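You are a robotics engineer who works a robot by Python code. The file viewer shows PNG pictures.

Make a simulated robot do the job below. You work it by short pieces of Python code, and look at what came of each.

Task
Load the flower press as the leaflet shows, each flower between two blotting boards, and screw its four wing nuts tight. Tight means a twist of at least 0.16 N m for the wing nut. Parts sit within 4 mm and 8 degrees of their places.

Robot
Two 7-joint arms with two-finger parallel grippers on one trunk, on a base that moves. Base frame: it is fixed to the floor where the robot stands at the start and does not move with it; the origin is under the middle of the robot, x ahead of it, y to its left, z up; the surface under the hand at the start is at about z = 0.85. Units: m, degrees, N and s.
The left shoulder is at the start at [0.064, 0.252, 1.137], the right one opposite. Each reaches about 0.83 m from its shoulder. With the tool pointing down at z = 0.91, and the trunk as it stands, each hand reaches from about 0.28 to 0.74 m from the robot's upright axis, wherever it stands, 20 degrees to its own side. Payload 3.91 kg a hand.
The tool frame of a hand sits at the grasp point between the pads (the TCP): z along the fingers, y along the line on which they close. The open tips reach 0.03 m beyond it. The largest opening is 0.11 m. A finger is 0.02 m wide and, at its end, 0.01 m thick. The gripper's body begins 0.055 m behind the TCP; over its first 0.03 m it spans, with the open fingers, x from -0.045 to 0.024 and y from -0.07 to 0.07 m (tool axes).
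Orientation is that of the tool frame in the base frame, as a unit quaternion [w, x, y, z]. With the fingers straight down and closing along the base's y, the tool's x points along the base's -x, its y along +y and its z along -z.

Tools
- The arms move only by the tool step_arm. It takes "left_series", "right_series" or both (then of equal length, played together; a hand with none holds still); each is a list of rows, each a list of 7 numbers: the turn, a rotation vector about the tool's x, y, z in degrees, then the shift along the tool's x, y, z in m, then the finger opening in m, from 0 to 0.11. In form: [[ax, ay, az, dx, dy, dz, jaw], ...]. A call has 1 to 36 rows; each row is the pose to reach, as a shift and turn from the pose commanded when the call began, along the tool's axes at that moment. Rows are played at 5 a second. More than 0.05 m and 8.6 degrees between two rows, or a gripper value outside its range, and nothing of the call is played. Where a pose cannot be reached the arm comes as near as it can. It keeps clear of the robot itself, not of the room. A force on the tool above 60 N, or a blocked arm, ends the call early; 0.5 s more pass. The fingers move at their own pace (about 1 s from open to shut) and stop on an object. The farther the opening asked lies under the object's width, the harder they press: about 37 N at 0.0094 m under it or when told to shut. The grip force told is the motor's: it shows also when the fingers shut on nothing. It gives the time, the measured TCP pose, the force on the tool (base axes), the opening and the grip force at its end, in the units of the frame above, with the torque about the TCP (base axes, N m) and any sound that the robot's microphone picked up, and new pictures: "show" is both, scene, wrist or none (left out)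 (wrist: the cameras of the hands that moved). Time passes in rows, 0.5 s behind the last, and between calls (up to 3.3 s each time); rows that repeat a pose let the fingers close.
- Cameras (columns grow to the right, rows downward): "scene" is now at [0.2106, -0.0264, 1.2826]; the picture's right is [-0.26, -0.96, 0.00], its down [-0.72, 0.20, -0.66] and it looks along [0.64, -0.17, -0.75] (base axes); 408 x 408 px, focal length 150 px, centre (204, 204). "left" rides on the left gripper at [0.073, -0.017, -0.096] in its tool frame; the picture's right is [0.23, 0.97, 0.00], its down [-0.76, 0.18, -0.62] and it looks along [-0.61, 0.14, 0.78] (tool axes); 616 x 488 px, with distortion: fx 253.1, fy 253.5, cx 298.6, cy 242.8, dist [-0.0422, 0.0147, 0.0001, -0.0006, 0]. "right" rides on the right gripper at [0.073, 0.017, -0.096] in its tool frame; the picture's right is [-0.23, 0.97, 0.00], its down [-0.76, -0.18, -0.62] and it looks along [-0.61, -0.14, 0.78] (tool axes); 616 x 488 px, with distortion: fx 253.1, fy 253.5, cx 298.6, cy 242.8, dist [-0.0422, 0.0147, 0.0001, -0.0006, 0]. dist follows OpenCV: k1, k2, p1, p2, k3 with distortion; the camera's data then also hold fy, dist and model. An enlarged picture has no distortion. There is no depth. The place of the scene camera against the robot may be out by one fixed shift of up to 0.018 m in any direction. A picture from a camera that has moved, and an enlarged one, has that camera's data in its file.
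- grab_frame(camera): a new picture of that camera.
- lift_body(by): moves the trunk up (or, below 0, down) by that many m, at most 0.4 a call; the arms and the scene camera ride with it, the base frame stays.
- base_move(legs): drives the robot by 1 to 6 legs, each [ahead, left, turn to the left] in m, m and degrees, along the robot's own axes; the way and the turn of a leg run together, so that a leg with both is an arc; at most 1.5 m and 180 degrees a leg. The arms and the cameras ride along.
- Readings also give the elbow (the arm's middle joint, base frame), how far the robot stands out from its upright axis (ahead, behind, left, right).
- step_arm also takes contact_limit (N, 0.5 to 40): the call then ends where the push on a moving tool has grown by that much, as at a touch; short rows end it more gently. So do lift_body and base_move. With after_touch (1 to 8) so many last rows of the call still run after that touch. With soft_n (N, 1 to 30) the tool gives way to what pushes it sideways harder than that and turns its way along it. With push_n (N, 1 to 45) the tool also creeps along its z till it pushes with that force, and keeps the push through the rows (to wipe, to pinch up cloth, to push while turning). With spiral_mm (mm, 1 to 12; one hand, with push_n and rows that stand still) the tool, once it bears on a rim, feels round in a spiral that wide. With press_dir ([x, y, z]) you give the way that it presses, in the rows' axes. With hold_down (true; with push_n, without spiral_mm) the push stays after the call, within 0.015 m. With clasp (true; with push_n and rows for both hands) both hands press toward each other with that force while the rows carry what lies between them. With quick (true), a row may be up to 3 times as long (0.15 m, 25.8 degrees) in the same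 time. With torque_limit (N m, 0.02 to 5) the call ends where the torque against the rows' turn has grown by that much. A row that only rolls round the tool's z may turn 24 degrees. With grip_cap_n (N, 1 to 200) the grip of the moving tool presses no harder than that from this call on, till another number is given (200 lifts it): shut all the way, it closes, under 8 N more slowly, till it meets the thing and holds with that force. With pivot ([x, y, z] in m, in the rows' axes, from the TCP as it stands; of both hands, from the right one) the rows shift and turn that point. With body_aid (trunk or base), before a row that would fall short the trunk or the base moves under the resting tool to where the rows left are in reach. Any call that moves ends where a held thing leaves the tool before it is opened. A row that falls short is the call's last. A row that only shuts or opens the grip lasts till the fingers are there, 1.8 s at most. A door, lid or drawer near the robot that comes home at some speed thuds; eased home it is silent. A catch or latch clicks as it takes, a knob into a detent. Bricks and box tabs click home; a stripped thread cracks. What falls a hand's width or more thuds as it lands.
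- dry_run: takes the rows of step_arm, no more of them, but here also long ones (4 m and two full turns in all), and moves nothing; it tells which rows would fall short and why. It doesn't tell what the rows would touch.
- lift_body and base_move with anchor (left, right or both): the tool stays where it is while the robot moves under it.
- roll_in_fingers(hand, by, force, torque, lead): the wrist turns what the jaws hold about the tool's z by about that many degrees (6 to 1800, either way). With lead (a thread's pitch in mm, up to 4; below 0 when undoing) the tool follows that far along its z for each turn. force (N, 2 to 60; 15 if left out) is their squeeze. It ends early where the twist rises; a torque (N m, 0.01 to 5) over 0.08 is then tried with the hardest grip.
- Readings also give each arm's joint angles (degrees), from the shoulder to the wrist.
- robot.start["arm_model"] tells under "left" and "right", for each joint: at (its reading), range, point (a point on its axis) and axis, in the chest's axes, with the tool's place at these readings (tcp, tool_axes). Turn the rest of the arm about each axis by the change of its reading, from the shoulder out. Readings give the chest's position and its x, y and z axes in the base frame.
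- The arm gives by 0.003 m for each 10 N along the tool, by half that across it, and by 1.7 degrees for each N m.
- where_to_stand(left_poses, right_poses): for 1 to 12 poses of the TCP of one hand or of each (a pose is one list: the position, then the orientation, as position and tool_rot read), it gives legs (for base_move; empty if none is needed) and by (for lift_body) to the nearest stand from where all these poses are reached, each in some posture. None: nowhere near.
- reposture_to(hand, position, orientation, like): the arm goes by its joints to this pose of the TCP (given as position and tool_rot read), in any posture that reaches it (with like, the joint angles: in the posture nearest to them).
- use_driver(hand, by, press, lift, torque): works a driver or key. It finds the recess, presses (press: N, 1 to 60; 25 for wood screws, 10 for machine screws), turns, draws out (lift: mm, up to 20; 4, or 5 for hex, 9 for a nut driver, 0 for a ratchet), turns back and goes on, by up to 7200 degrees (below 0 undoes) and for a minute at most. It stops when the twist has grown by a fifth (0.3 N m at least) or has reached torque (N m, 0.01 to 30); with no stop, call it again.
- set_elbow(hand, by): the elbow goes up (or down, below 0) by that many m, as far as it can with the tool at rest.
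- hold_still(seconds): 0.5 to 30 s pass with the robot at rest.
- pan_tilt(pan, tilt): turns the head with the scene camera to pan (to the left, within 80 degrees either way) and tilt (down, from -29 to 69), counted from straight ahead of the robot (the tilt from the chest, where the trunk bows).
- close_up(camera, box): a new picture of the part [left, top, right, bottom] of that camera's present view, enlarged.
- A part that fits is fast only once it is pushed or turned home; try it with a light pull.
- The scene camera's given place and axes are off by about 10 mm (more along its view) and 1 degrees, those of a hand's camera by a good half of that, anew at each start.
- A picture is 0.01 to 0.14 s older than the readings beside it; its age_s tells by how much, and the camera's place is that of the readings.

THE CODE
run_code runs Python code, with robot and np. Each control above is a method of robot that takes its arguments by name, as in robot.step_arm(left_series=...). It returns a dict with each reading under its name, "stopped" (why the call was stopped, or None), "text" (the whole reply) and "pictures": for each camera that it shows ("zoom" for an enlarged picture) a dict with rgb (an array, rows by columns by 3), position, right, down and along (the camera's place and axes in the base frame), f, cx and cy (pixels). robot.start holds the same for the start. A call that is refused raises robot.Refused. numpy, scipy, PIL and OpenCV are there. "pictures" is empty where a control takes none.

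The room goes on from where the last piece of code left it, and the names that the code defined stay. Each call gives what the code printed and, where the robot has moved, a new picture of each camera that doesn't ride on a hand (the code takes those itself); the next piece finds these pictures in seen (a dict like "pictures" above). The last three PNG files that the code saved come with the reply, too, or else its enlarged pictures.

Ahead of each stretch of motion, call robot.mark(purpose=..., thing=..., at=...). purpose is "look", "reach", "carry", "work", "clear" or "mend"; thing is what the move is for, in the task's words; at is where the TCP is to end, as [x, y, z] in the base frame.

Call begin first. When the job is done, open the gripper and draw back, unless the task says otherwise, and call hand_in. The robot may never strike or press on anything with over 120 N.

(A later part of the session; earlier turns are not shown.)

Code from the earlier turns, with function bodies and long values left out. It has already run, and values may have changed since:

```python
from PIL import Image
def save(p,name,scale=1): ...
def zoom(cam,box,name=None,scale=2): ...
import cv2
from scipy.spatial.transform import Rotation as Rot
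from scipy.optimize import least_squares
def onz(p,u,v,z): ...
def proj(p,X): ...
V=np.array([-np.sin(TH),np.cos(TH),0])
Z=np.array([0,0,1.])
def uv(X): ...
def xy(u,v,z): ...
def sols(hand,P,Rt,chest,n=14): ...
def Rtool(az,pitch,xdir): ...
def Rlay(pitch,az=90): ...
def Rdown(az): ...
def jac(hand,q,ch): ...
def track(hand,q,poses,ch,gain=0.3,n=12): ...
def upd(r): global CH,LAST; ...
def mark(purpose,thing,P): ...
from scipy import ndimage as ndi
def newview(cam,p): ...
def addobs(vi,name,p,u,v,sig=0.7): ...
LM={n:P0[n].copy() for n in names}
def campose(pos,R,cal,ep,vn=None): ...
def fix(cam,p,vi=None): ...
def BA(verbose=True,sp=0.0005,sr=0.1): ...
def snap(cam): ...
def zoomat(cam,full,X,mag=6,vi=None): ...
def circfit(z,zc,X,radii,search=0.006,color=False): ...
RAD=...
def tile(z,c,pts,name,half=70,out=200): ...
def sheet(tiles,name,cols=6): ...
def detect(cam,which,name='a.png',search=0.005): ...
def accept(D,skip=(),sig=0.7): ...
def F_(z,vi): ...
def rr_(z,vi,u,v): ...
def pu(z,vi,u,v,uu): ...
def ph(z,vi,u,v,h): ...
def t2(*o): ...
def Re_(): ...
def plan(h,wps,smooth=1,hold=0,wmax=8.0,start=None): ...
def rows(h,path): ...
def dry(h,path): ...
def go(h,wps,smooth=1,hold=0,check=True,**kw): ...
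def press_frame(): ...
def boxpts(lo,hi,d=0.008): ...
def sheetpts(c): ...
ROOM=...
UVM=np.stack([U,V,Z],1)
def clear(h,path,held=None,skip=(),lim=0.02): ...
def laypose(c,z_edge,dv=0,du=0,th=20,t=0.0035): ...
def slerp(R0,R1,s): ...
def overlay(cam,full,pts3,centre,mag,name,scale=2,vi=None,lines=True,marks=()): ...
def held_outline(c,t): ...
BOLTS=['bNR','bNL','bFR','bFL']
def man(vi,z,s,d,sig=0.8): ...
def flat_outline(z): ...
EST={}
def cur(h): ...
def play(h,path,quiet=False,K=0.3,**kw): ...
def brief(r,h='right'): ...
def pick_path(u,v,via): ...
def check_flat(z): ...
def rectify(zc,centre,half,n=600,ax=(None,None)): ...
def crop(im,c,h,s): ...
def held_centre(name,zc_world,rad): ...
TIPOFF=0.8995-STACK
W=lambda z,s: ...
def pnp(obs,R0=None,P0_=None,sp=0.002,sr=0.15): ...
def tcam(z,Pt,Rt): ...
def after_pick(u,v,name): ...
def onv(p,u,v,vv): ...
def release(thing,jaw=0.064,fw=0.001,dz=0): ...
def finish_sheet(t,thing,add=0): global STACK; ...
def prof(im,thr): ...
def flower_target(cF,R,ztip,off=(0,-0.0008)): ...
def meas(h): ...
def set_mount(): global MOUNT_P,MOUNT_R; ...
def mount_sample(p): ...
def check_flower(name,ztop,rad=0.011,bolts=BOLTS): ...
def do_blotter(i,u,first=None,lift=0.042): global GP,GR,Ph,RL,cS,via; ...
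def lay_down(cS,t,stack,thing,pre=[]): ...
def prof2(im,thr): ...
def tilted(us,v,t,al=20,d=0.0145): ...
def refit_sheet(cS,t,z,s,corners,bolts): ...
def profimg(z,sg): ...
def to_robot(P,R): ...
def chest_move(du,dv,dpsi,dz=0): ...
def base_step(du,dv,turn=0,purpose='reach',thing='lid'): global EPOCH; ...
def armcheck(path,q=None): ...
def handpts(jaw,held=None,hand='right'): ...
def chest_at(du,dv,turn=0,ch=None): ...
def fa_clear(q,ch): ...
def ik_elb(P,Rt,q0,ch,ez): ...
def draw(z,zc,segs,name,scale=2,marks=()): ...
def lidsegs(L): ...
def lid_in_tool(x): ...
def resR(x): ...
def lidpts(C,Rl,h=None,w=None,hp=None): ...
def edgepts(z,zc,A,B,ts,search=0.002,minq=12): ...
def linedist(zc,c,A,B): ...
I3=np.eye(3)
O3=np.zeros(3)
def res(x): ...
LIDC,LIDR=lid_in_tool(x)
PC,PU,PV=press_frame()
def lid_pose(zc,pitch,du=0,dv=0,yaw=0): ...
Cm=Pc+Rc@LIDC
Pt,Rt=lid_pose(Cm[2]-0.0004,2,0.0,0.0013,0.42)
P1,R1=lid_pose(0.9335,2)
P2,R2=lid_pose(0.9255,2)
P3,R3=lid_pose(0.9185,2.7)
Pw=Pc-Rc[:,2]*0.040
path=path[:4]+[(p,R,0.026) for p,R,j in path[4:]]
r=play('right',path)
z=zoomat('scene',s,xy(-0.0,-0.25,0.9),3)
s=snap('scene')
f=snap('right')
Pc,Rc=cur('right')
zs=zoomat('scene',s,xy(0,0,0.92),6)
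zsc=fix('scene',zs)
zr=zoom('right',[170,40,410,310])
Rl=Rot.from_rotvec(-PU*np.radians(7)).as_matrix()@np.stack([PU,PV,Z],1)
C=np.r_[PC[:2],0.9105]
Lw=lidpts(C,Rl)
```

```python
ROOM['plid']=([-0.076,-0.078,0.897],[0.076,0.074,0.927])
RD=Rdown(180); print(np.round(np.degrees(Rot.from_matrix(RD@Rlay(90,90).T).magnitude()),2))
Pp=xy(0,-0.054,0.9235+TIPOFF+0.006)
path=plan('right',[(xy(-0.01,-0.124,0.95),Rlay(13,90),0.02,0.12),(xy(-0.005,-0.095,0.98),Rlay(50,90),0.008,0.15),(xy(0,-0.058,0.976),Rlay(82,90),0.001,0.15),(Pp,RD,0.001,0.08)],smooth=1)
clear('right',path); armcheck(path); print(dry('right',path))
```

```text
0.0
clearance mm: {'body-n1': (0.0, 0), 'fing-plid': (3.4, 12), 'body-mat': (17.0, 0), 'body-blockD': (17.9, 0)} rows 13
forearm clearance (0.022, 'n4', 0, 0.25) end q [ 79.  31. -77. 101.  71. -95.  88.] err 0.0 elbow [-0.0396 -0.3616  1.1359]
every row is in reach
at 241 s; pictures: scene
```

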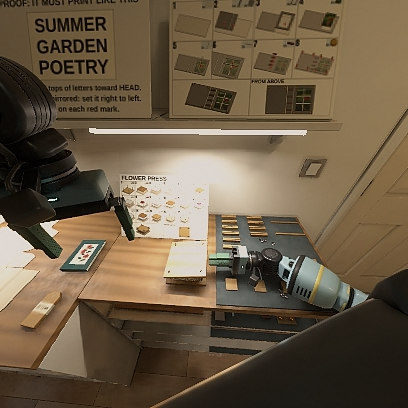

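```python
mark('reach','lid',Pp)
r=play('right',path)
Pd=xy(0,-0.054,0.9085+TIPOFF-0.003)
mark('work','lid',Pd)
r=play('right',plan('right',[(Pd,RD,0.001,0.02)],smooth=0),contact_limit=12)
print('tip z',meas('right')[0][2]-TIPOFF)
s=snap('scene'); f=snap('right'); save(f,'a.png',1.5)
zs=zoomat('scene',s,xy(0,0,0.92),6); save(zs,'b.png',2)
z=zoomat('scene',s,xy(-0.0,-0.27,0.86),3); save(z,'c.png',2)
```

```text
t 244.5 stop None right uvz [-0.0017 -0.0548  0.9608] F [-0.4, 0.3, 0.0] M [0.02, 0.02, -0.01] gap 0.0 28.4 q [84, 32, -84, 101, 75, -90, 90] elb [-0.03 -0.36  1.16]
   err mm [-1.7 -0.8 -0.1] deg [-0.22 -0.14 -0.14]
t 246.1 stop None right uvz [-0.0001 -0.0538  0.9394] F [-0.3, -2.2, 8.9] M [-0.01, 0.02, 0.0] gap 0.0 28.5 q [82, 31, -85, 99, 73, -88, 89] elb [-0.03 -0.36  1.15]
   err mm [-0.1  0.2  2.5] deg [-0.1  -0.12 -0.14]
tip z 0.908
at 246 s; pictures: scene, a.png, b.png, c.png
```

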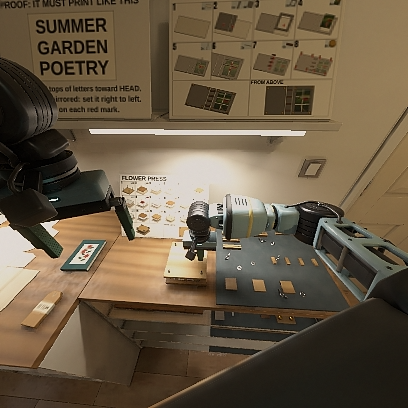

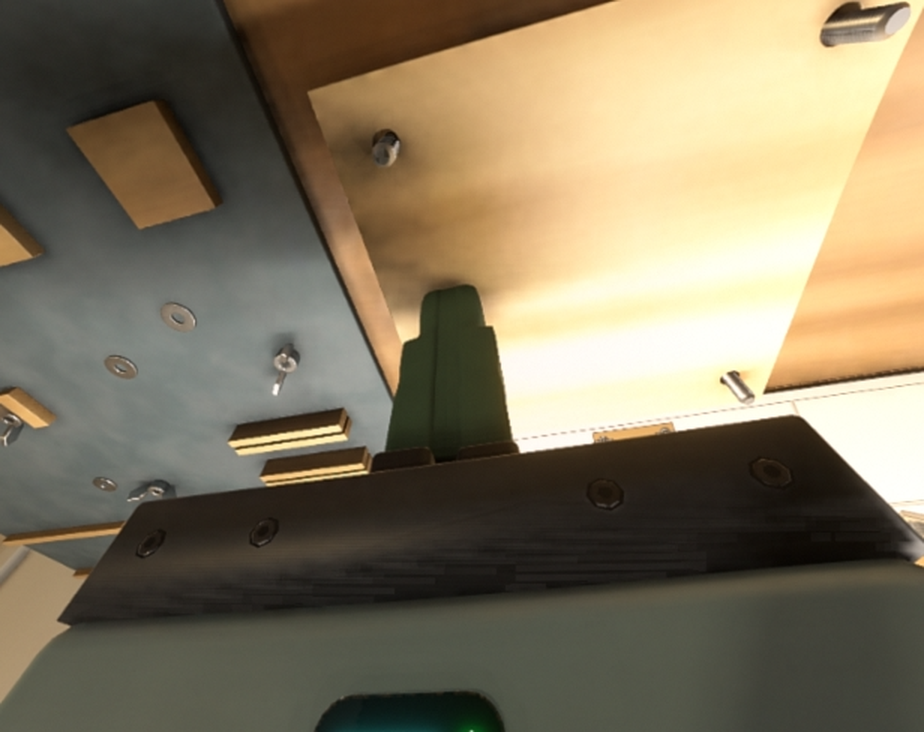

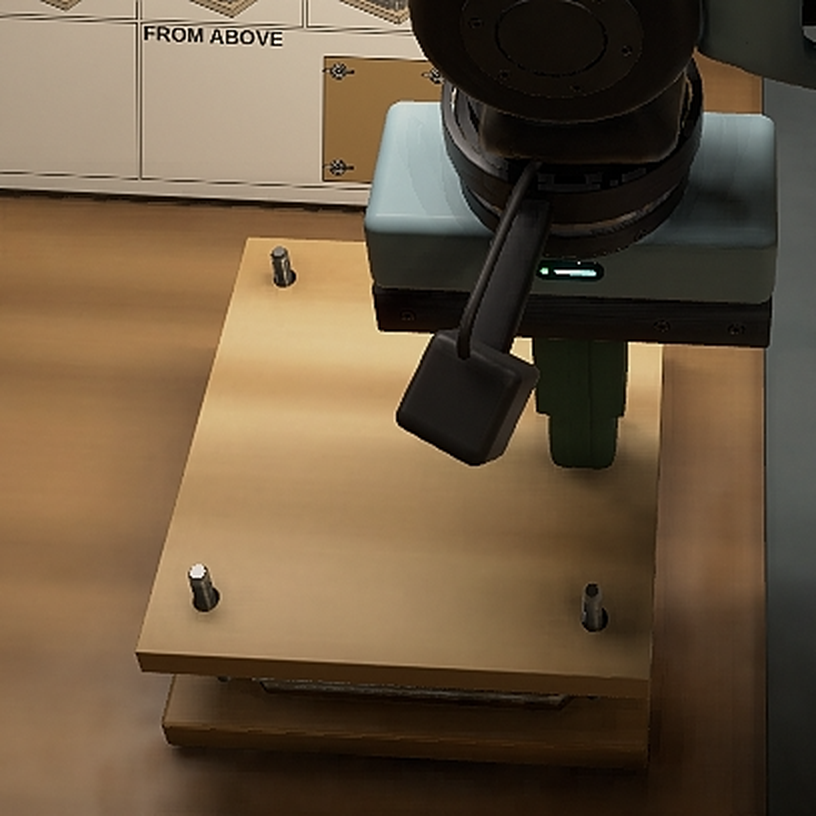

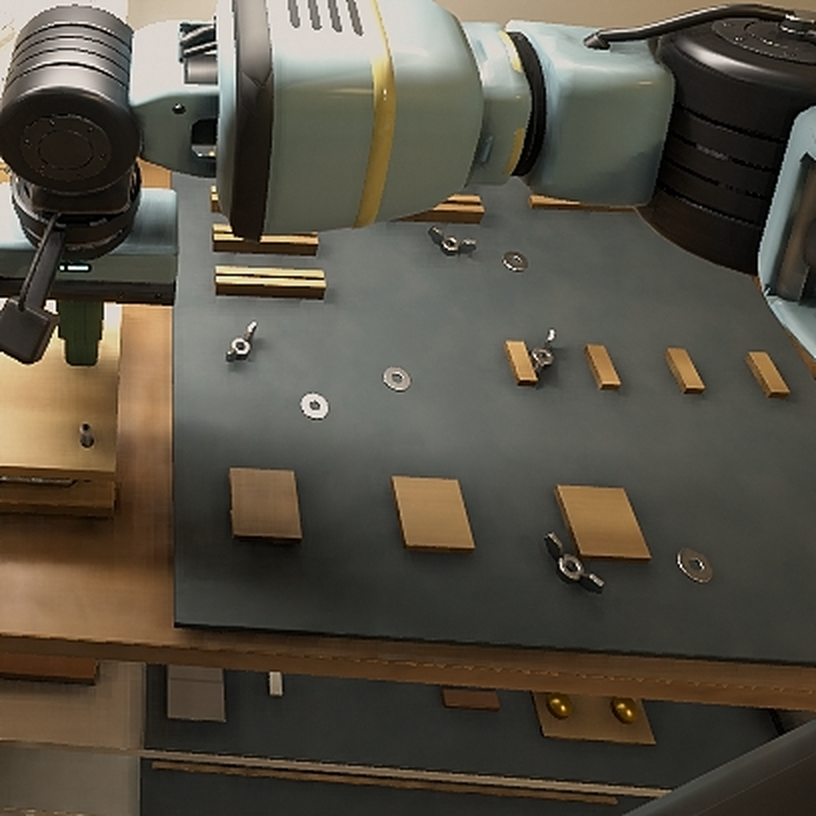

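```python
LIDTOP=0.9085
ROOM['plid']=([-0.076,-0.078,0.897],[0.076,0.074,LIDTOP])
def locate(cam,full,n,X=None,radii=None,mag=6,search=0.003,toolpose=None):
    X=LM[n] if X is None else X; z=zoomat(cam,full,X,mag)
    if z is None: return None
    zc=fix(cam,z) if toolpose is None else tcam(z,*toolpose)
    c,pts,q=circfit(z,zc,X,RAD[n] if radii is None else radii,search)
    return dict(z=z,zc=zc,c=c,pts=pts,q=q,X=onz(zc,c[0],c[1],X[2]))
def tile(res,name,half=70,sc=3):
    ims=[]
    for n,d in res.items():
        if d is None: continue
        im=np.asarray(d['z']['rgb']).astype(np.uint8); im=cv2.copyMakeBorder(im,half,half,half,half,cv2.BORDER_CONSTANT)
        x0,y0=np.round(d['c']).astype(int); cr=cv2.resize(im[y0:y0+2*half,x0:x0+2*half],None,fx=sc,fy=sc,interpolation=cv2.INTER_CUBIC)
        for p in d['pts'][::4]:
            pp=((p-[x0-half,y0-half])+0.5)*sc-0.5; cv2.circle(cr,tuple(np.round(pp*16).astype(int).tolist()),16,(255,0,255),-1,cv2.LINE_AA,4)
        cv2.putText(cr,n,(4,18),0,0.6,(0,255,0),2); ims.append(cr)
    while len(ims)%3 and len(ims)>3: ims.append(np.zeros_like(ims[0]))
    Image.fromarray(np.vstack([np.hstack(ims[i:i+3]) for i in range(0,len(ims),3)])).save(name)
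rs={n:locate('scene',s,n) for n in ['wA','wB','wC','wD','n1','n2','n3','n4','bNL']}
for n,d in rs.items(): print('S',n,np.round((d['X']-LM[n])@UVM*1000,2),round(d['q'],1))
tile(rs,'a.png',40,4)
rr={n:locate('right',f,n,toolpose=cur('right')) for n in ['wA','wB','wC','n1','bNR','bNL','bFL']}
for n,d in rr.items():
    if d: print('R',n,np.round((d['X']-LM[n])@UVM*1000,2),round(d['q'],1))
tile(rr,'b.png',90,2)
```

```text
S wA [ 0.61 -0.18  0.  ] 2.6
S wB [ 0.54 -0.21  0.  ] 2.7
S wC [0.42 0.1  0.  ] 1.4
S wD [0.45 0.19 0.  ] 2.7
S n1 [ 0.46 -0.42  0.  ] 1.7
S n2 [-0.15  0.04  0.  ] 1.5
S n3 [-0.03  0.59  0.  ] 1.4
S n4 [0.51 0.3  0.  ] 1.6
S bNL [ 0.04 -0.85  0.  ] 2.6
R wA [0.12 1.52 0.  ] 4.8
R wB [-0.04  2.21  0.  ] 4.6
R wC [-1.43  4.78  0.  ] 4.0
R n1 [-0.65  1.25  0.  ] 2.0
R bNR [-0.33 -0.47  0.  ] 3.9
R bNL [-0.62 -2.53  0.  ] 6.7
R bFL [-2.92 -2.52  0.  ] 3.6
at 246 s; pictures: a.png, b.png
```

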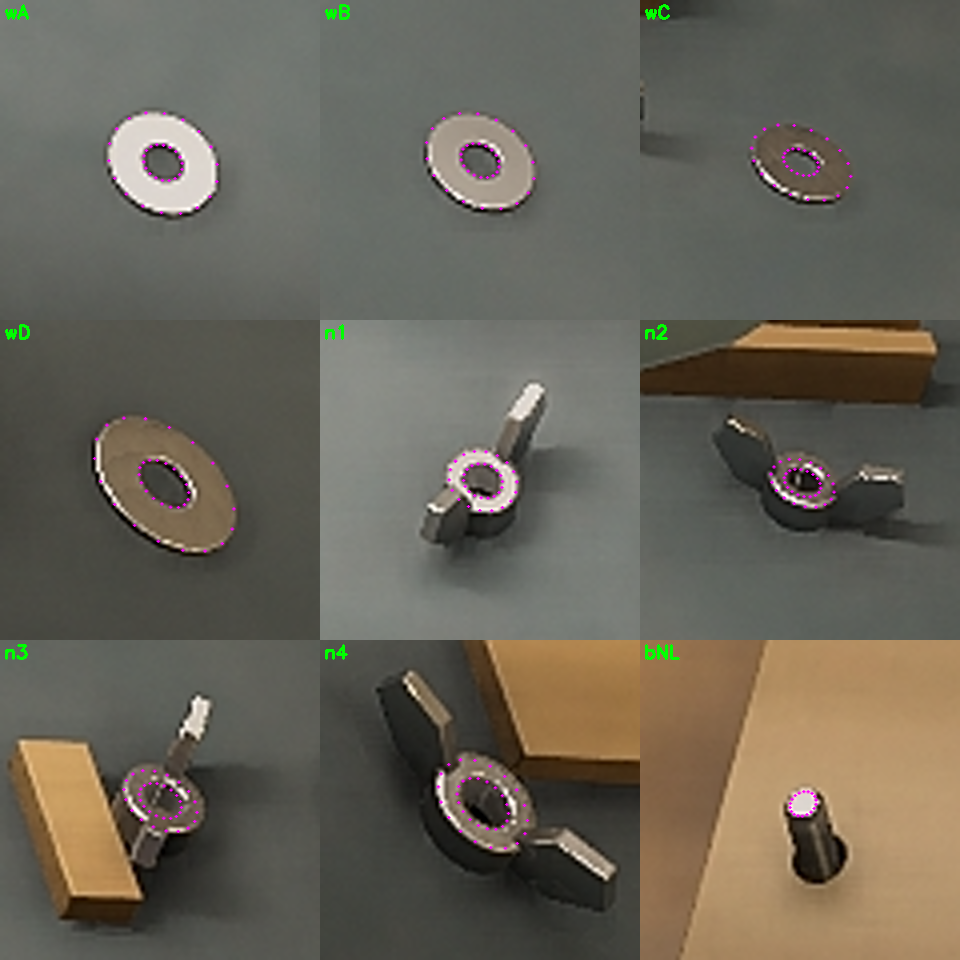

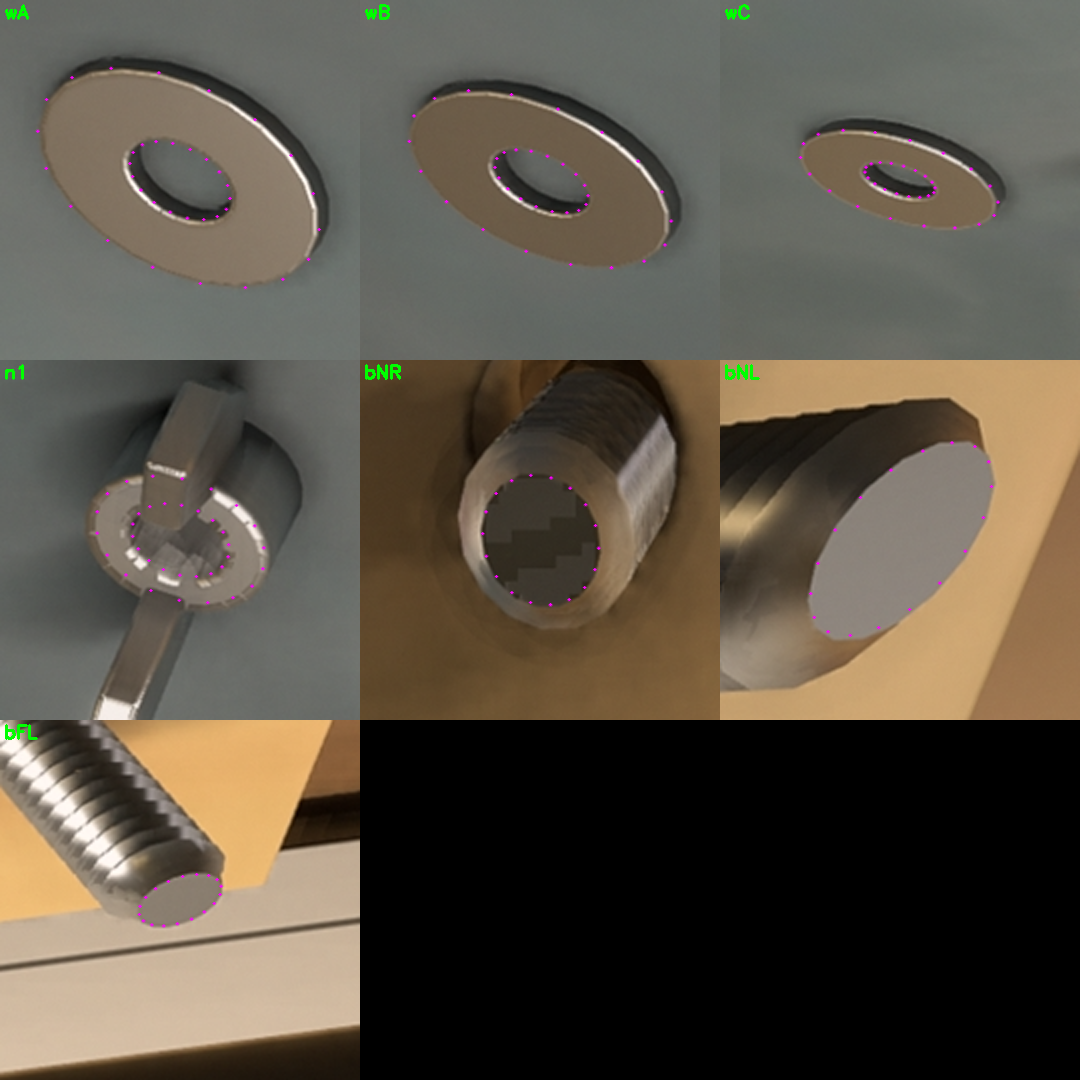

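```python
mytile=tile
def truepose(rr,**k): return pnp([(d['z'],d['c'][0],d['c'][1],LM[n]) for n,d in rr.items() if d],**k)
Pt,Rt=truepose(rr); print(uv(Pt),'lid top by touch',Pt[2]-TIPOFF,'cmd',uv(Pd))
for n,d in rr.items():
    zc=tcam(d['z'],Pt,Rt); print(n,np.round((onz(zc,*d['c'],LM[n][2])-LM[n])@UVM*1000,2))
```

```text
pnp shift mm [-0.15  0.63  2.08] deg [-0.03 -0.03 -0.25] res mm 0.37
[-0.0002 -0.0533  0.9397] lid top by touch 0.9083318090487792 cmd [ 0.     -0.054   0.9369]
wA [ 0.24 -0.02  0.  ]
wB [ 0.14 -0.23  0.  ]
wC [-0.27  0.24  0.  ]
n1 [0.2  0.09 0.  ]
bNR [-0.23 -0.    0.  ]
bNL [-0.03  0.08  0.  ]
bFL [-0.13 -0.37  0.  ]
at 246 s; pictures: none, as the robot has not moved
```

```python
EST['right']=(Pt-np.array([0,0,0.0027])+0.0002*V,Rt)
MAT=0.8568
def over(n,z): return np.r_[LM[n][:2],z]
Pa=over('wA',MAT+TIPOFF+0.010)
path=plan('right',[(xy(0,-0.056,0.957),RD,0.004,0.08),(xy(0,-0.13,0.957),RD,0.018,0.18),(over('wA',0.925),RD,0.028,0.16),(Pa,RD,0.028,0.08)],smooth=1)
clear('right',path[1:]); armcheck(path); print(dry('right',path))
mark('reach','washer',over('wA',MAT+TIPOFF))
r=play('right',path,K=0.15)
f=snap('right'); save(f,'a.png',1.5)
rr={n:locate('right',f,n,toolpose=cur('right')) for n in ['wA','wB','wC','wD','n1','n3','n4','bNR','bFR']}
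for n,d in rr.items():
    if d: print('R',n,np.round((d['X']-LM[n])@UVM*1000,2),round(d['q'],1))
mytile(rr,'b.png',150,1)
```

```text
clearance mm: {'fing-plid': (4.3, 0), 'fing-mat': (11.2, 8), 'fing-stack': (15.3, 0), 'fing-n1': (16.0, 7), 'fing-table': (17.2, 8)} rows 9
forearm clearance (0.124, 'leaf3', 0, 0.25) end q [ 76.  56. -87. 113.  70. -79.  79.] err 0.0 elbow [-0.0829 -0.5006  1.1569]
every row is in reach
t 248.6 stop None right uvz [-0.0006 -0.2102  0.8976] F [-0.6, 0.5, -0.2] M [0.01, -0.01, -0.03] gap 0.0278 0.1 q [75, 56, -86, 113, 70, -79, 79] elb [-0.08 -0.5   1.15]
   err mm [ 0.2 -0.8 -0.6] deg [-0.11 -0.01 -0.02]
R wA [0.94 0.88 0.  ] 4.4
R wB [ 1.05 -0.11  0.  ] 3.9
R wC [4.15 0.35 0.  ] 1.9
R n1 [2.01 1.28 0.  ] 2.4
R n3 [ 0.95 -1.26  0.  ] 1.8
at 249 s; pictures: scene, a.png, b.png
```

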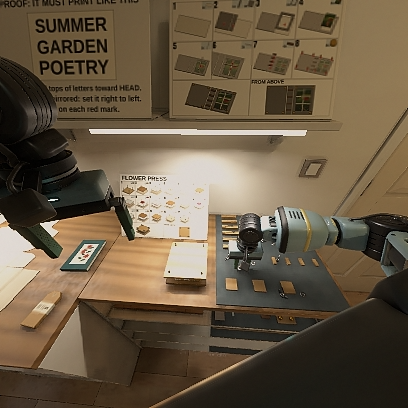

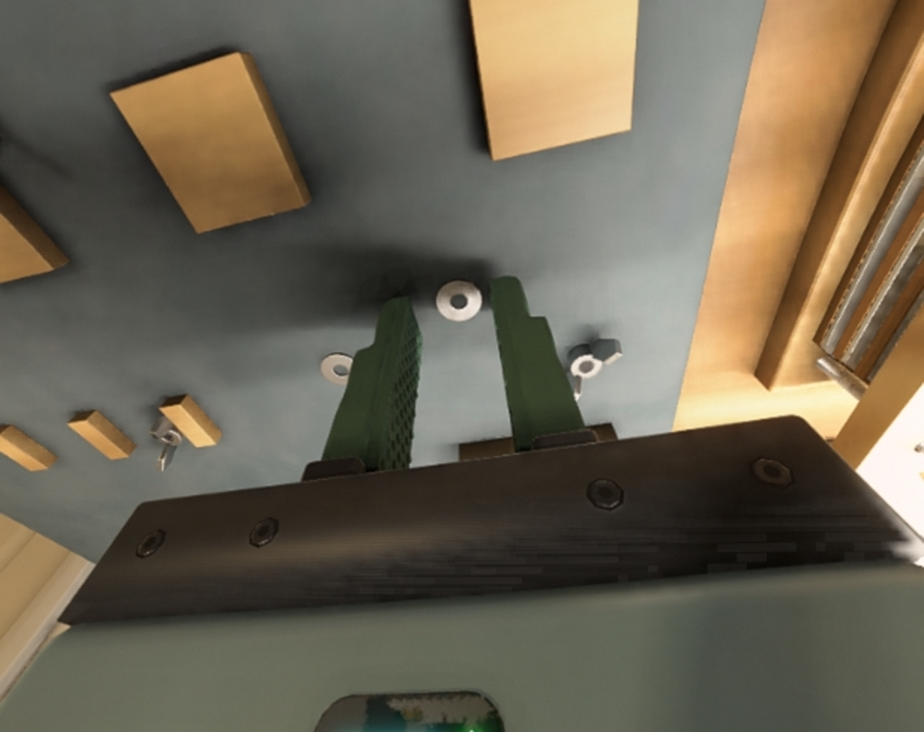

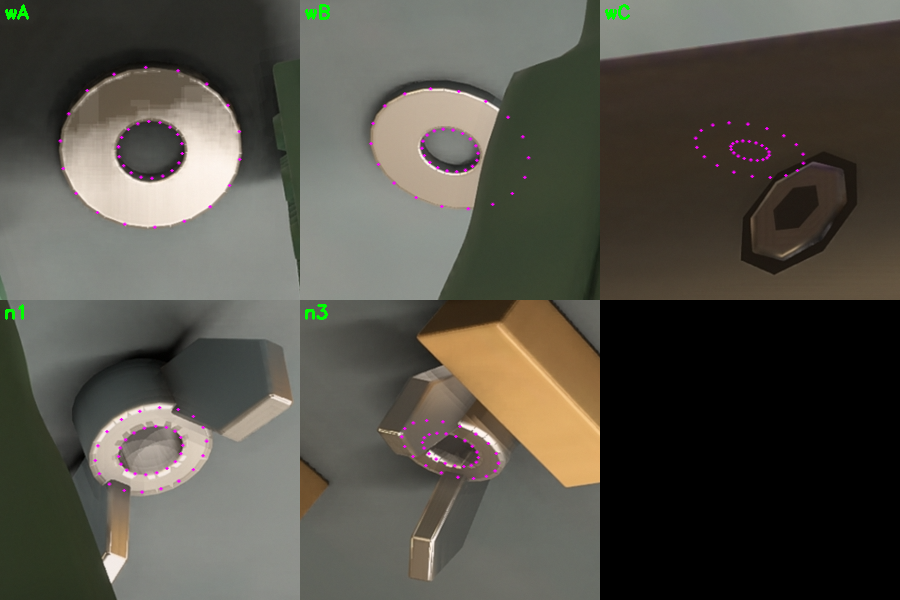

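```python
rr.pop('wC'); Pt,Rt=truepose(rr); EST['right']=(Pt,Rt); print(uv(Pt))
Pg=over('wA',MAT+TIPOFF-0.0006)
path=plan('right',[(Pg,RD,0.024,0.018)],smooth=0,hold=2)
r=play('right',path,K=0.1); print(r.get('right_mean force'))
f=snap('right'); z=zoomat('right',f,LM['wA'],4); save(z,'a.png',2)
```

```text
pnp shift mm [-0.03 -0.87 -1.72] deg [-0.08  0.01  0.14] res mm 0.19
[-0.0008 -0.2104  0.8964]
t 249.7 stop None right uvz [-0.0009 -0.2094  0.8892] F [0.3, -0.5, 0.1] M [0.04, 0.0, -0.01] gap 0.0241 0.1 q [74, 56, -87, 112, 69, -78, 79] elb [-0.08 -0.5   1.15]
   err mm [-0.1 -0.1  1.6] deg [-0.11 -0.01 -0.02]
[-0.06, 0.07, 0.39]
at 250 s; pictures: scene, a.png
```

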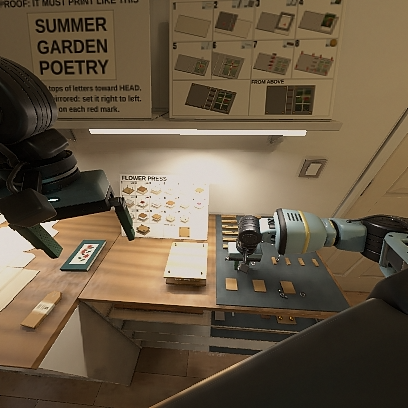

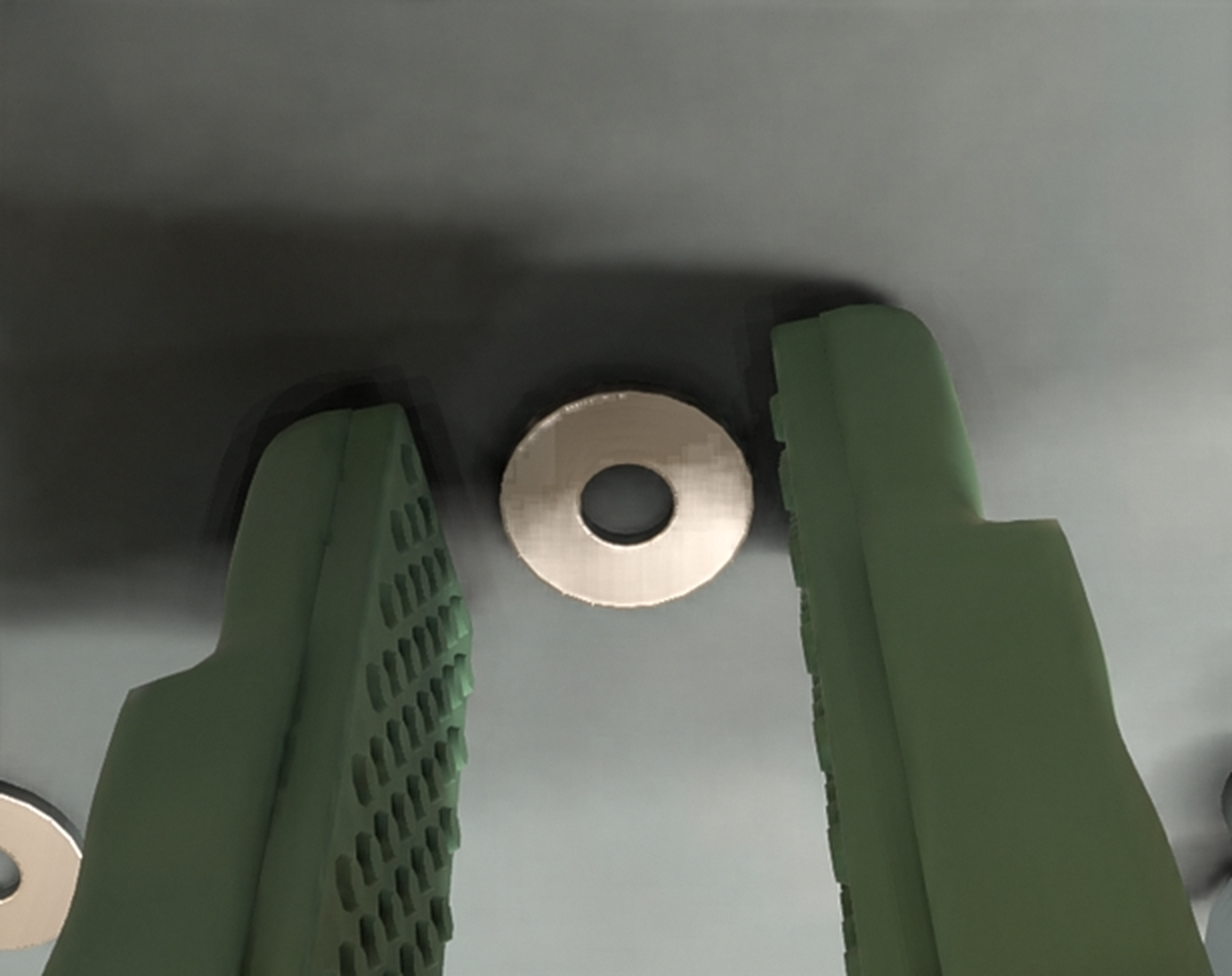

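```python
rr={n:locate('right',f,n,toolpose=cur('right')) for n in ['wA','wB','n1','n3']}
Pt,Rt=truepose(rr); print(uv(Pt),uv(cur('right')[0]))
Pc,Rc=cur('right'); P2=Pc-0.0012*Z
r=play('right',[(P2,RD,0.024)]*3,K=0); print(r.get('right_mean force'))
f=snap('right'); rr={n:locate('right',f,n,toolpose=cur('right')) for n in ['wA','wB','n1','n3']}
Pt,Rt=truepose(rr); print(uv(Pt),uv(cur('right')[0]))
```

```text
pnp shift mm [-0.63  0.01  0.32] deg [-0.07 -0.    0.17] res mm 0.1
[-0.0014 -0.2094  0.8881] [-0.0008 -0.2094  0.8878]
t 250.4 stop None right uvz [-0.0018 -0.2089  0.8885] F [0.1, -0.4, 0.7] M [-0.01, 0.0, 0.0] gap 0.0241 0.1 q [74, 56, -87, 112, 69, -78, 79] elb [-0.08 -0.5   1.15]
   err mm [-1.   0.5  1.9] deg [ 0.    0.   -0.02]
[-0.12, -0.11, 0.93]
pnp shift mm [0.08 0.03 0.27] deg [-0.07  0.    0.15] res mm 0.13
[-0.0007 -0.2093  0.8868] [-0.0008 -0.2094  0.8866]
at 250 s; pictures: scene, 693_zoom.png, 694_zoom.png, 695_zoom.png
```

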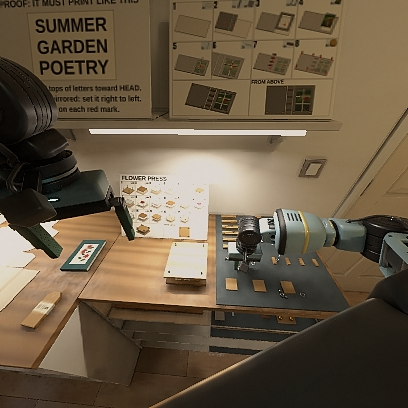

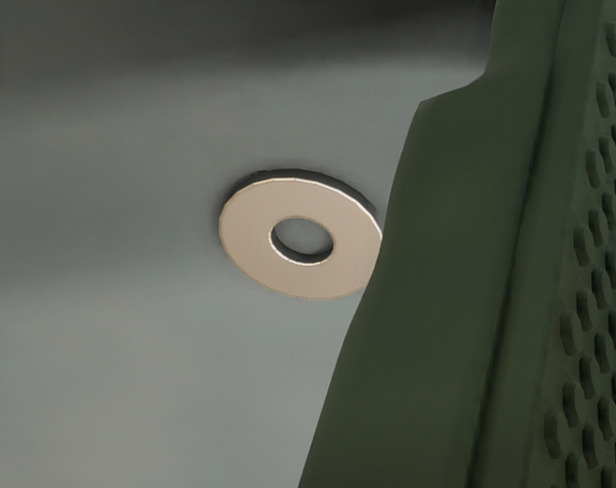

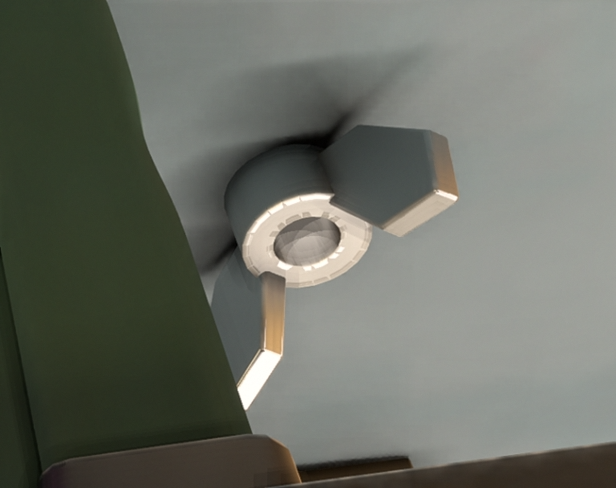

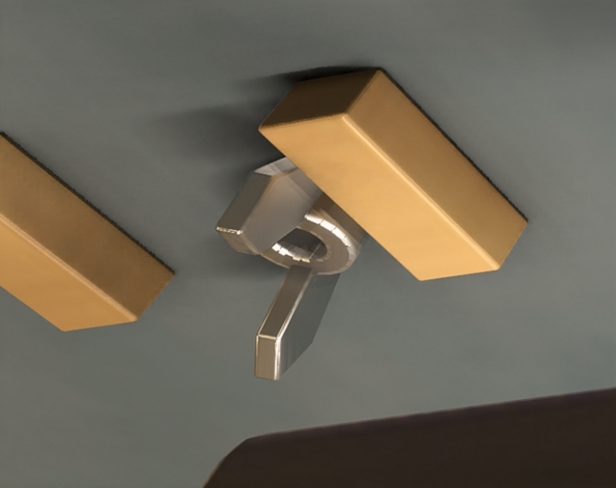

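```python
EST['right']=(Pt,cur('right')[1]); TIP=0.0301
Pc=cur('right')[0]; P2=Pc-0.0004*Z
r=play('right',[(P2,RD,0.0)]*2,K=0,grip_cap_n=12); print(r.get('right_mean force'))
f=snap('right'); z=zoomat('right',f,LM['wA'],5); save(z,'a.png',2)
```

```text
t 251.6 stop None right uvz [-0.0018 -0.209   0.8885] F [-0.8, -1.4, 3.7] M [-0.06, 0.02, 0.0] gap 0.0159 11.6 q [74, 56, -87, 112, 69, -78, 79] elb [-0.08 -0.5   1.15]
   err mm [-1.1  0.4  2.1] deg [ 0.    0.   -0.02]
None
at 252 s; pictures: scene, a.png
```

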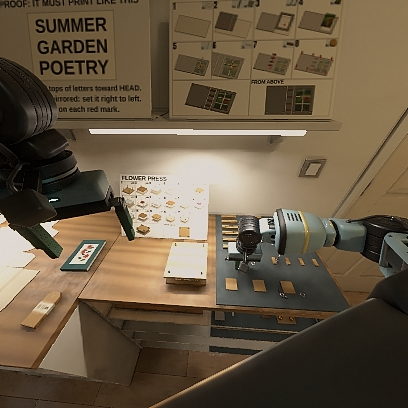

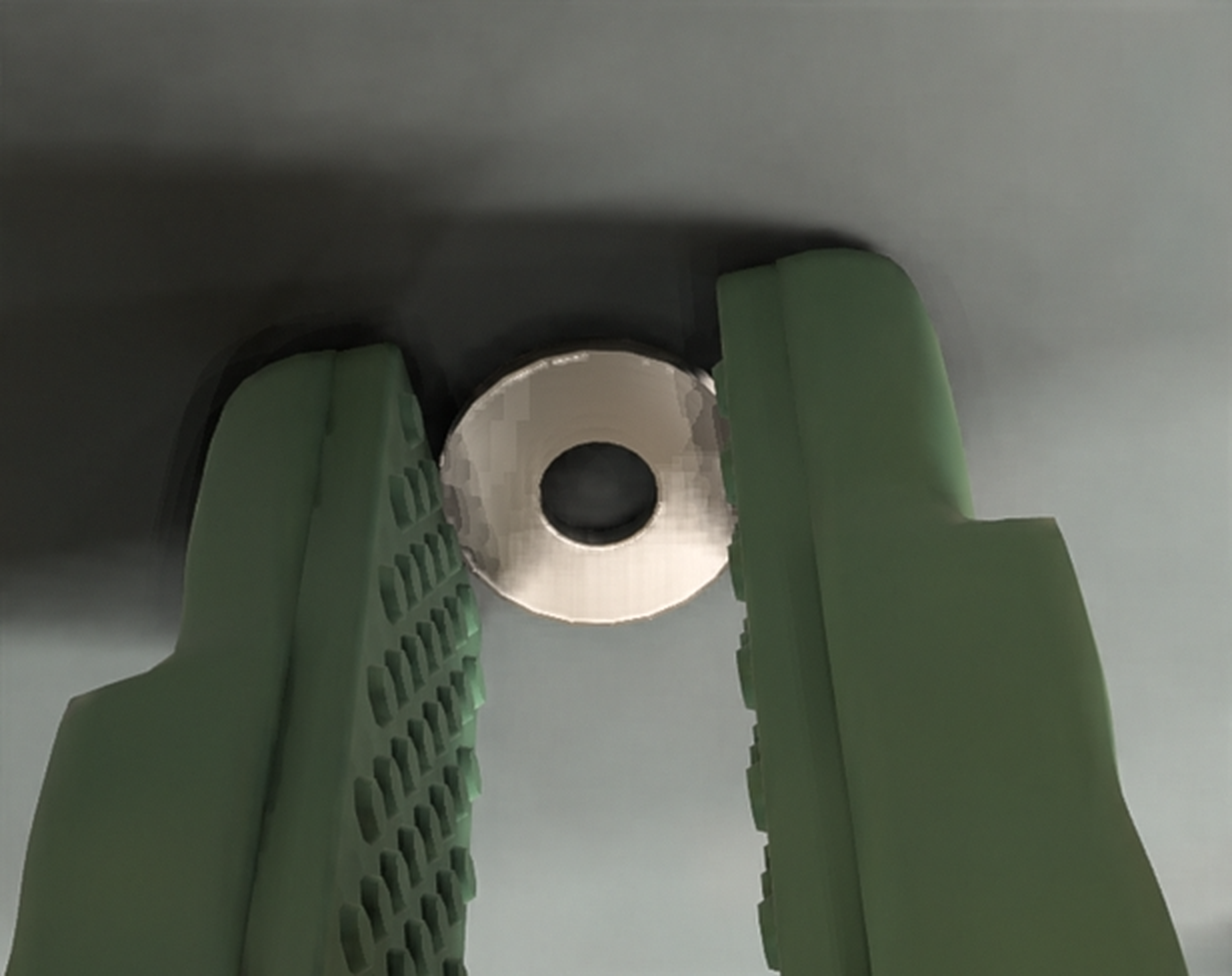

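```python
def carry_to(b,thing,zh=0.9233+0.021+0.0301,R=None,check=True):
    R=RD if R is None else R
    Pc,Rc=cur('right'); Ph=over(b,zh); d=Ph-Pc; d[2]=0; n=d/np.linalg.norm(d)
    path=plan('right',[(Pc+0.012*Z,Rc,0,0.05),(Pc+0.05*Z+0.01*n,Rc,0,0.13),(np.r_[(Pc+0.05*n)[:2],zh],slerp(Rc,R,0.2),0,0.18),(Ph-0.02*n+0.002*Z,R,0,0.2),(Ph,R,0,0.08)],smooth=1)
    return path,Ph
path,Ph=carry_to('bNR','washer')
clear('right',path[1:]); print(dry('right',path))
```

```text
clearance mm: {'fing-mat': (5.7, 0), 'fing-table': (11.7, 0)} rows 9
every row is in reach
at 252 s; pictures: scene
```

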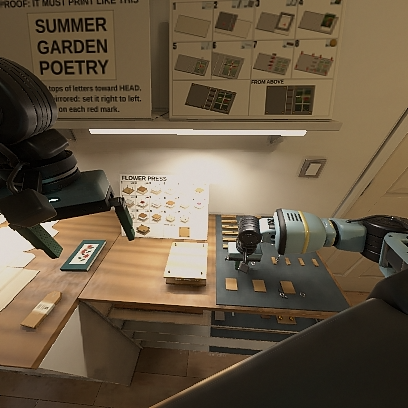

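```python
mark('carry','washer',over('bNR',0.9097+TIP))
r=play('right',path,K=0.1)
def held_washer(f):
    X=np.array([0,0,TIP-0.0016]); Pc,Rc=cur('right'); Xw=Pc+Rc@X
    d=locate('right',f,'wA',X=Xw,toolpose=(Pc,Rc),search=0.004); d['T']=Rc.T@(d['X']-Pc); return d
f=snap('right'); save(f,'a.png',1.5)
rr={n:locate('right',f,n,toolpose=cur('right')) for n in BOLTS}
hw=held_washer(f); print('washer in tool',np.round(hw['T']*1000,2),hw['q'])
for n,d in rr.items():
    if d: print('R',n,np.round((d['X']-LM[n])@UVM*1000,2),round(d['q'],1))
mytile({**rr,'held':hw},'b.png',150,1)
```

```text
t 253.9 stop None right uvz [-0.0593 -0.0587  0.9751] F [-0.7, -0.4, 0.2] M [0.01, -0.01, 0.03] gap 0.0159 10.6 q [84, 33, -84, 114, 75, -92, 100] elb [-0.03 -0.37  1.16]
   err mm [-1.   1.6  0.7] deg [0.23 0.02 0.21]
washer in tool [ 0.15 -0.39 28.5 ] 3.643047530863801
R bNR [-0.14  0.2   0.  ] 4.7
R bNL [-0.01 -1.7   0.  ] 8.1
R bFR [-2.51 -1.52  0.  ] 2.0
R bFL [-1.84 -1.86  0.  ] 2.1
at 254 s; pictures: scene, a.png, b.png
```

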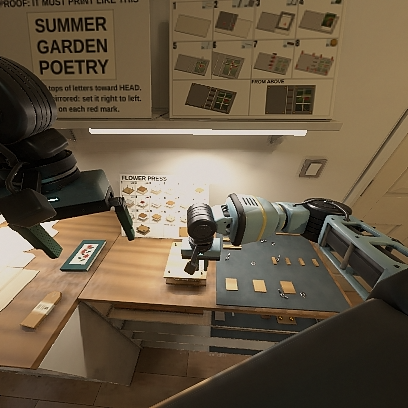

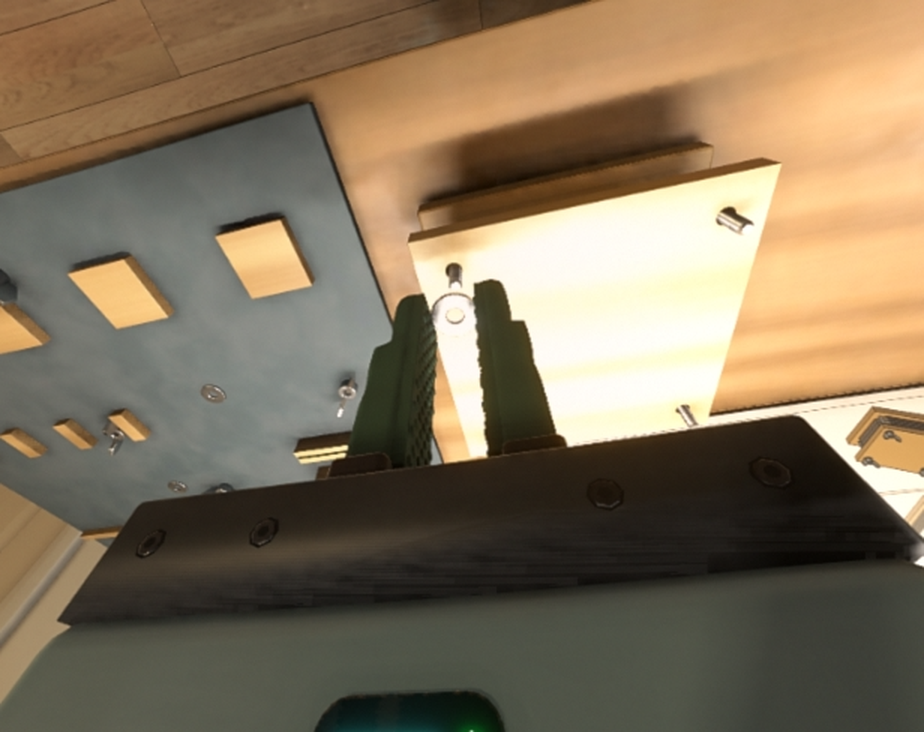

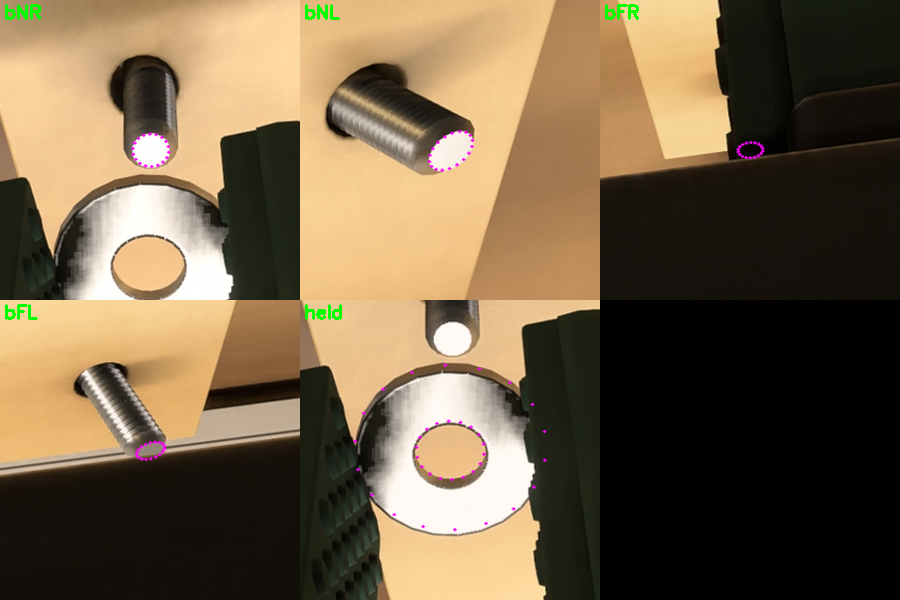

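```python
def ringfit(z,zc,X0,arcs,tilt=True,zs=0.0003,ts=0.05,iters=(1.2,0.6,0.35),name=None):
    """arcs: (radius,dz,angles about the axis, 0 = toward camera). X0 in zc's frame, axis=up (unit)"""
    im=np.asarray(z['rgb'],float); g=[ndi.gaussian_filter(im[...,k],1.0) for k in range(3)]
    up=np.array([0,0,-1.]); e1=zc['position']-X0; e1-=up*(e1@up); e1/=np.linalg.norm(e1); e2=np.cross(up,e1)
    loc=np.vstack([np.stack([r_*np.cos(np.radians(a)),r_*np.sin(np.radians(a)),0*a+dz],1) for r_,dz,a in arcs]); B=np.stack([e1,e2,up],1)
    tan=np.stack([-loc[:,1],loc[:,0],0*loc[:,0]],1)
    def P3(x,l): return X0+x[:3]+l@(Rot.from_rotvec([x[3],x[4],0]).as_matrix()@B).T
    sc=zc['f']/((X0-zc['position'])@zc['along'])/1000
    gm=np.sqrt(sum(ndi.sobel(a,0)**2+ndi.sobel(a,1)**2 for a in g))**0.6
    best=max(((ndi.map_coordinates(gm,proj(zc,P3(np.array([dx,dy,0,0,0]),loc))[:,::-1].T,order=1).mean(),dx,dy) for dx in np.arange(-0.003,0.00301,0.0001) for dy in np.arange(-0.0012,0.00121,0.0001)))
    x=np.array([best[1],best[2],0,0,0.])
    for sr in iters[1:]:
        p=proj(zc,P3(x,loc)); t=proj(zc,P3(x,loc+0.01*tan))-p; t/=np.linalg.norm(t,axis=1)[:,None]; n=np.stack([t[:,1],-t[:,0]],1)
        ss=np.arange(-sr*sc,sr*sc,0.25); q=p[:,None]+ss[None,:,None]*n[:,None]
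        pr=np.stack([ndi.map_coordinates(a,[q[...,1],q[...,0]],order=1,mode='nearest') for a in g],2); gr=np.linalg.norm(np.gradient(pr,0.25,axis=1),axis=2)
        i=gr.argmax(1); e=p+ss[i][:,None]*n; w=np.minimum(gr.max(1)/8,1)
        sol=least_squares(lambda x:np.r_[((proj(zc,P3(x,loc))-e)*n).sum(1)*w/sc/0.15,x[2]/zs,x[3:]/ts],x,x_scale=[1e-3]*3+[0.05]*2,loss='soft_l1'); x=sol.x
    return X0+x[:3],np.degrees(x[3:]),proj(zc,P3(x,loc))
A_=lambda a,b,n=14:np.linspace(a,b,n)
WARC=[(0.009,0,A_(-45,45)),(0.009,-0.0016,A_(-45,45)),(0.009,0,A_(135,225)),(0.0033,0,A_(-170,170,24)),(0.0032,-0.0016,A_(130,230,8))]
def held_washer(f):
    X=np.array([0,0,TIP-0.0016]); Pc,Rc=cur('right'); z=zoomat('right',f,Pc+Rc@X,6); zc=tcam(z,O3,I3)
    T,tl,pts=ringfit(z,zc,X,WARC); print('washer in tool mm',np.round(T*1000,2),'tilt',np.round(tl,1))
    return dict(z=z,c=proj(zc,T)[0],pts=np.repeat(pts,2,0),T=T,tilt=tl)
hw=held_washer(f); mytile({'held':hw},'b.png',130,4)
rr.pop('bFR'); Pt,Rt=truepose(rr); print(uv(Pt))
for n,d in rr.items():
    zc=tcam(d['z'],Pt,Rt); print(n,np.round((onz(zc,*d['c'],LM[n][2])-LM[n])@UVM*1000,2))
```

```text
washer in tool mm [-0.42 -0.46 28.36] tilt [0.2 1.1]
pnp shift mm [-1.04  0.08  2.29] deg [ 0.01 -0.    0.06] res mm 0.05
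[-0.0594 -0.0601  0.9768]
bNR [-0.02  0.06  0.  ]
bNL [ 0.01 -0.01  0.  ]
bFL [ 0.02 -0.04  0.  ]
at 254 s; pictures: b.png
```

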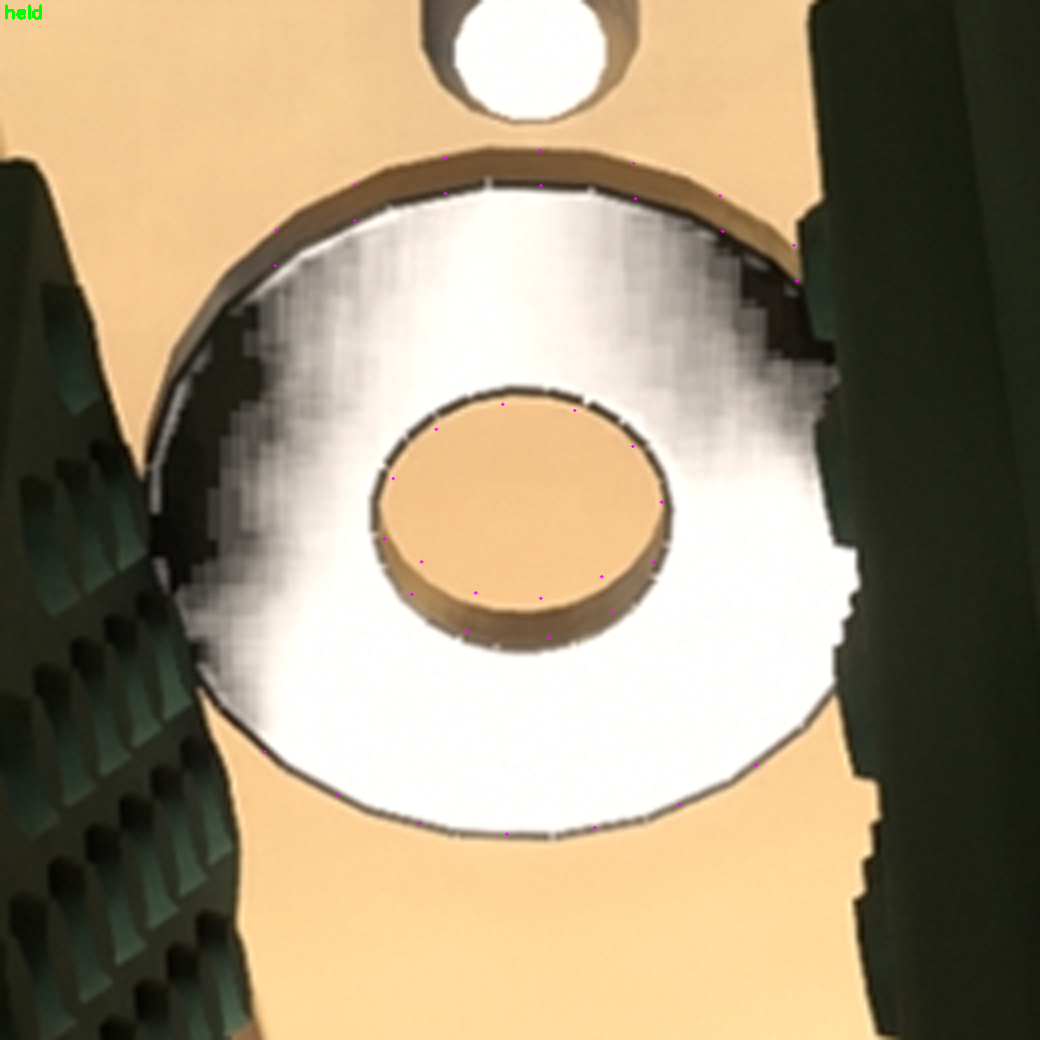

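```python
WARC=[(0.009,0,A_(-45,45)),(0.009,-0.0016,A_(-45,45)),(0.009,0,A_(135,225)),(0.0036,0,A_(-170,170,24)),(0.0035,-0.0016,A_(130,230,8))]
hw=held_washer(f); LIDTOP=0.9095
def thread_washer(b,T):
    Pc,Rc=cur('right'); off=Rc@np.array([T[0],T[1],0]); Pe=over(b,LIDTOP+TIP+0.0012)-off*[1,1,0]
    P1=np.r_[Pe[:2],Pc[2]-0.008]
    mark('carry','washer',Pe)
    return play('right',plan('right',[(P1,Rc,0,0.025),(Pe,Rc,0,0.025)],smooth=0),contact_limit=3,K=0.1)
EST['right']=(Pt,Rt)
r=thread_washer('bNR',hw['T'])
f=snap('right'); z=zoomat('right',f,over('bNR',0.915),5); save(z,'a.png',2)
```

```text
washer in tool mm [-0.47 -0.49 28.51] tilt [0.  1.5]
t 255.8 stop stopped in row 7 (right hand): the force on the tool changed by as much as was asked; the commanded pose now lies on the row's line, as far along as the tool got right uvz [-0.0558 -0.0591  0.9517] F [0.0, 1.0, 0.4] M [0.02, -0.04, -0.03] gap 0.0159 11.1 q [82, 33, -85, 112, 73, -90, 99] elb [-0.03 -0.37  1.15]
    ["stopped in row 7 (right hand): the force on the tool changed by as much as was asked; the commanded pose now lies on the row's line, as far along as the tool got"]
   err mm [ 2.9  0.7 10.9] deg [ 0.32 -0.08  0.13]
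at 256 s; pictures: scene, a.png
```

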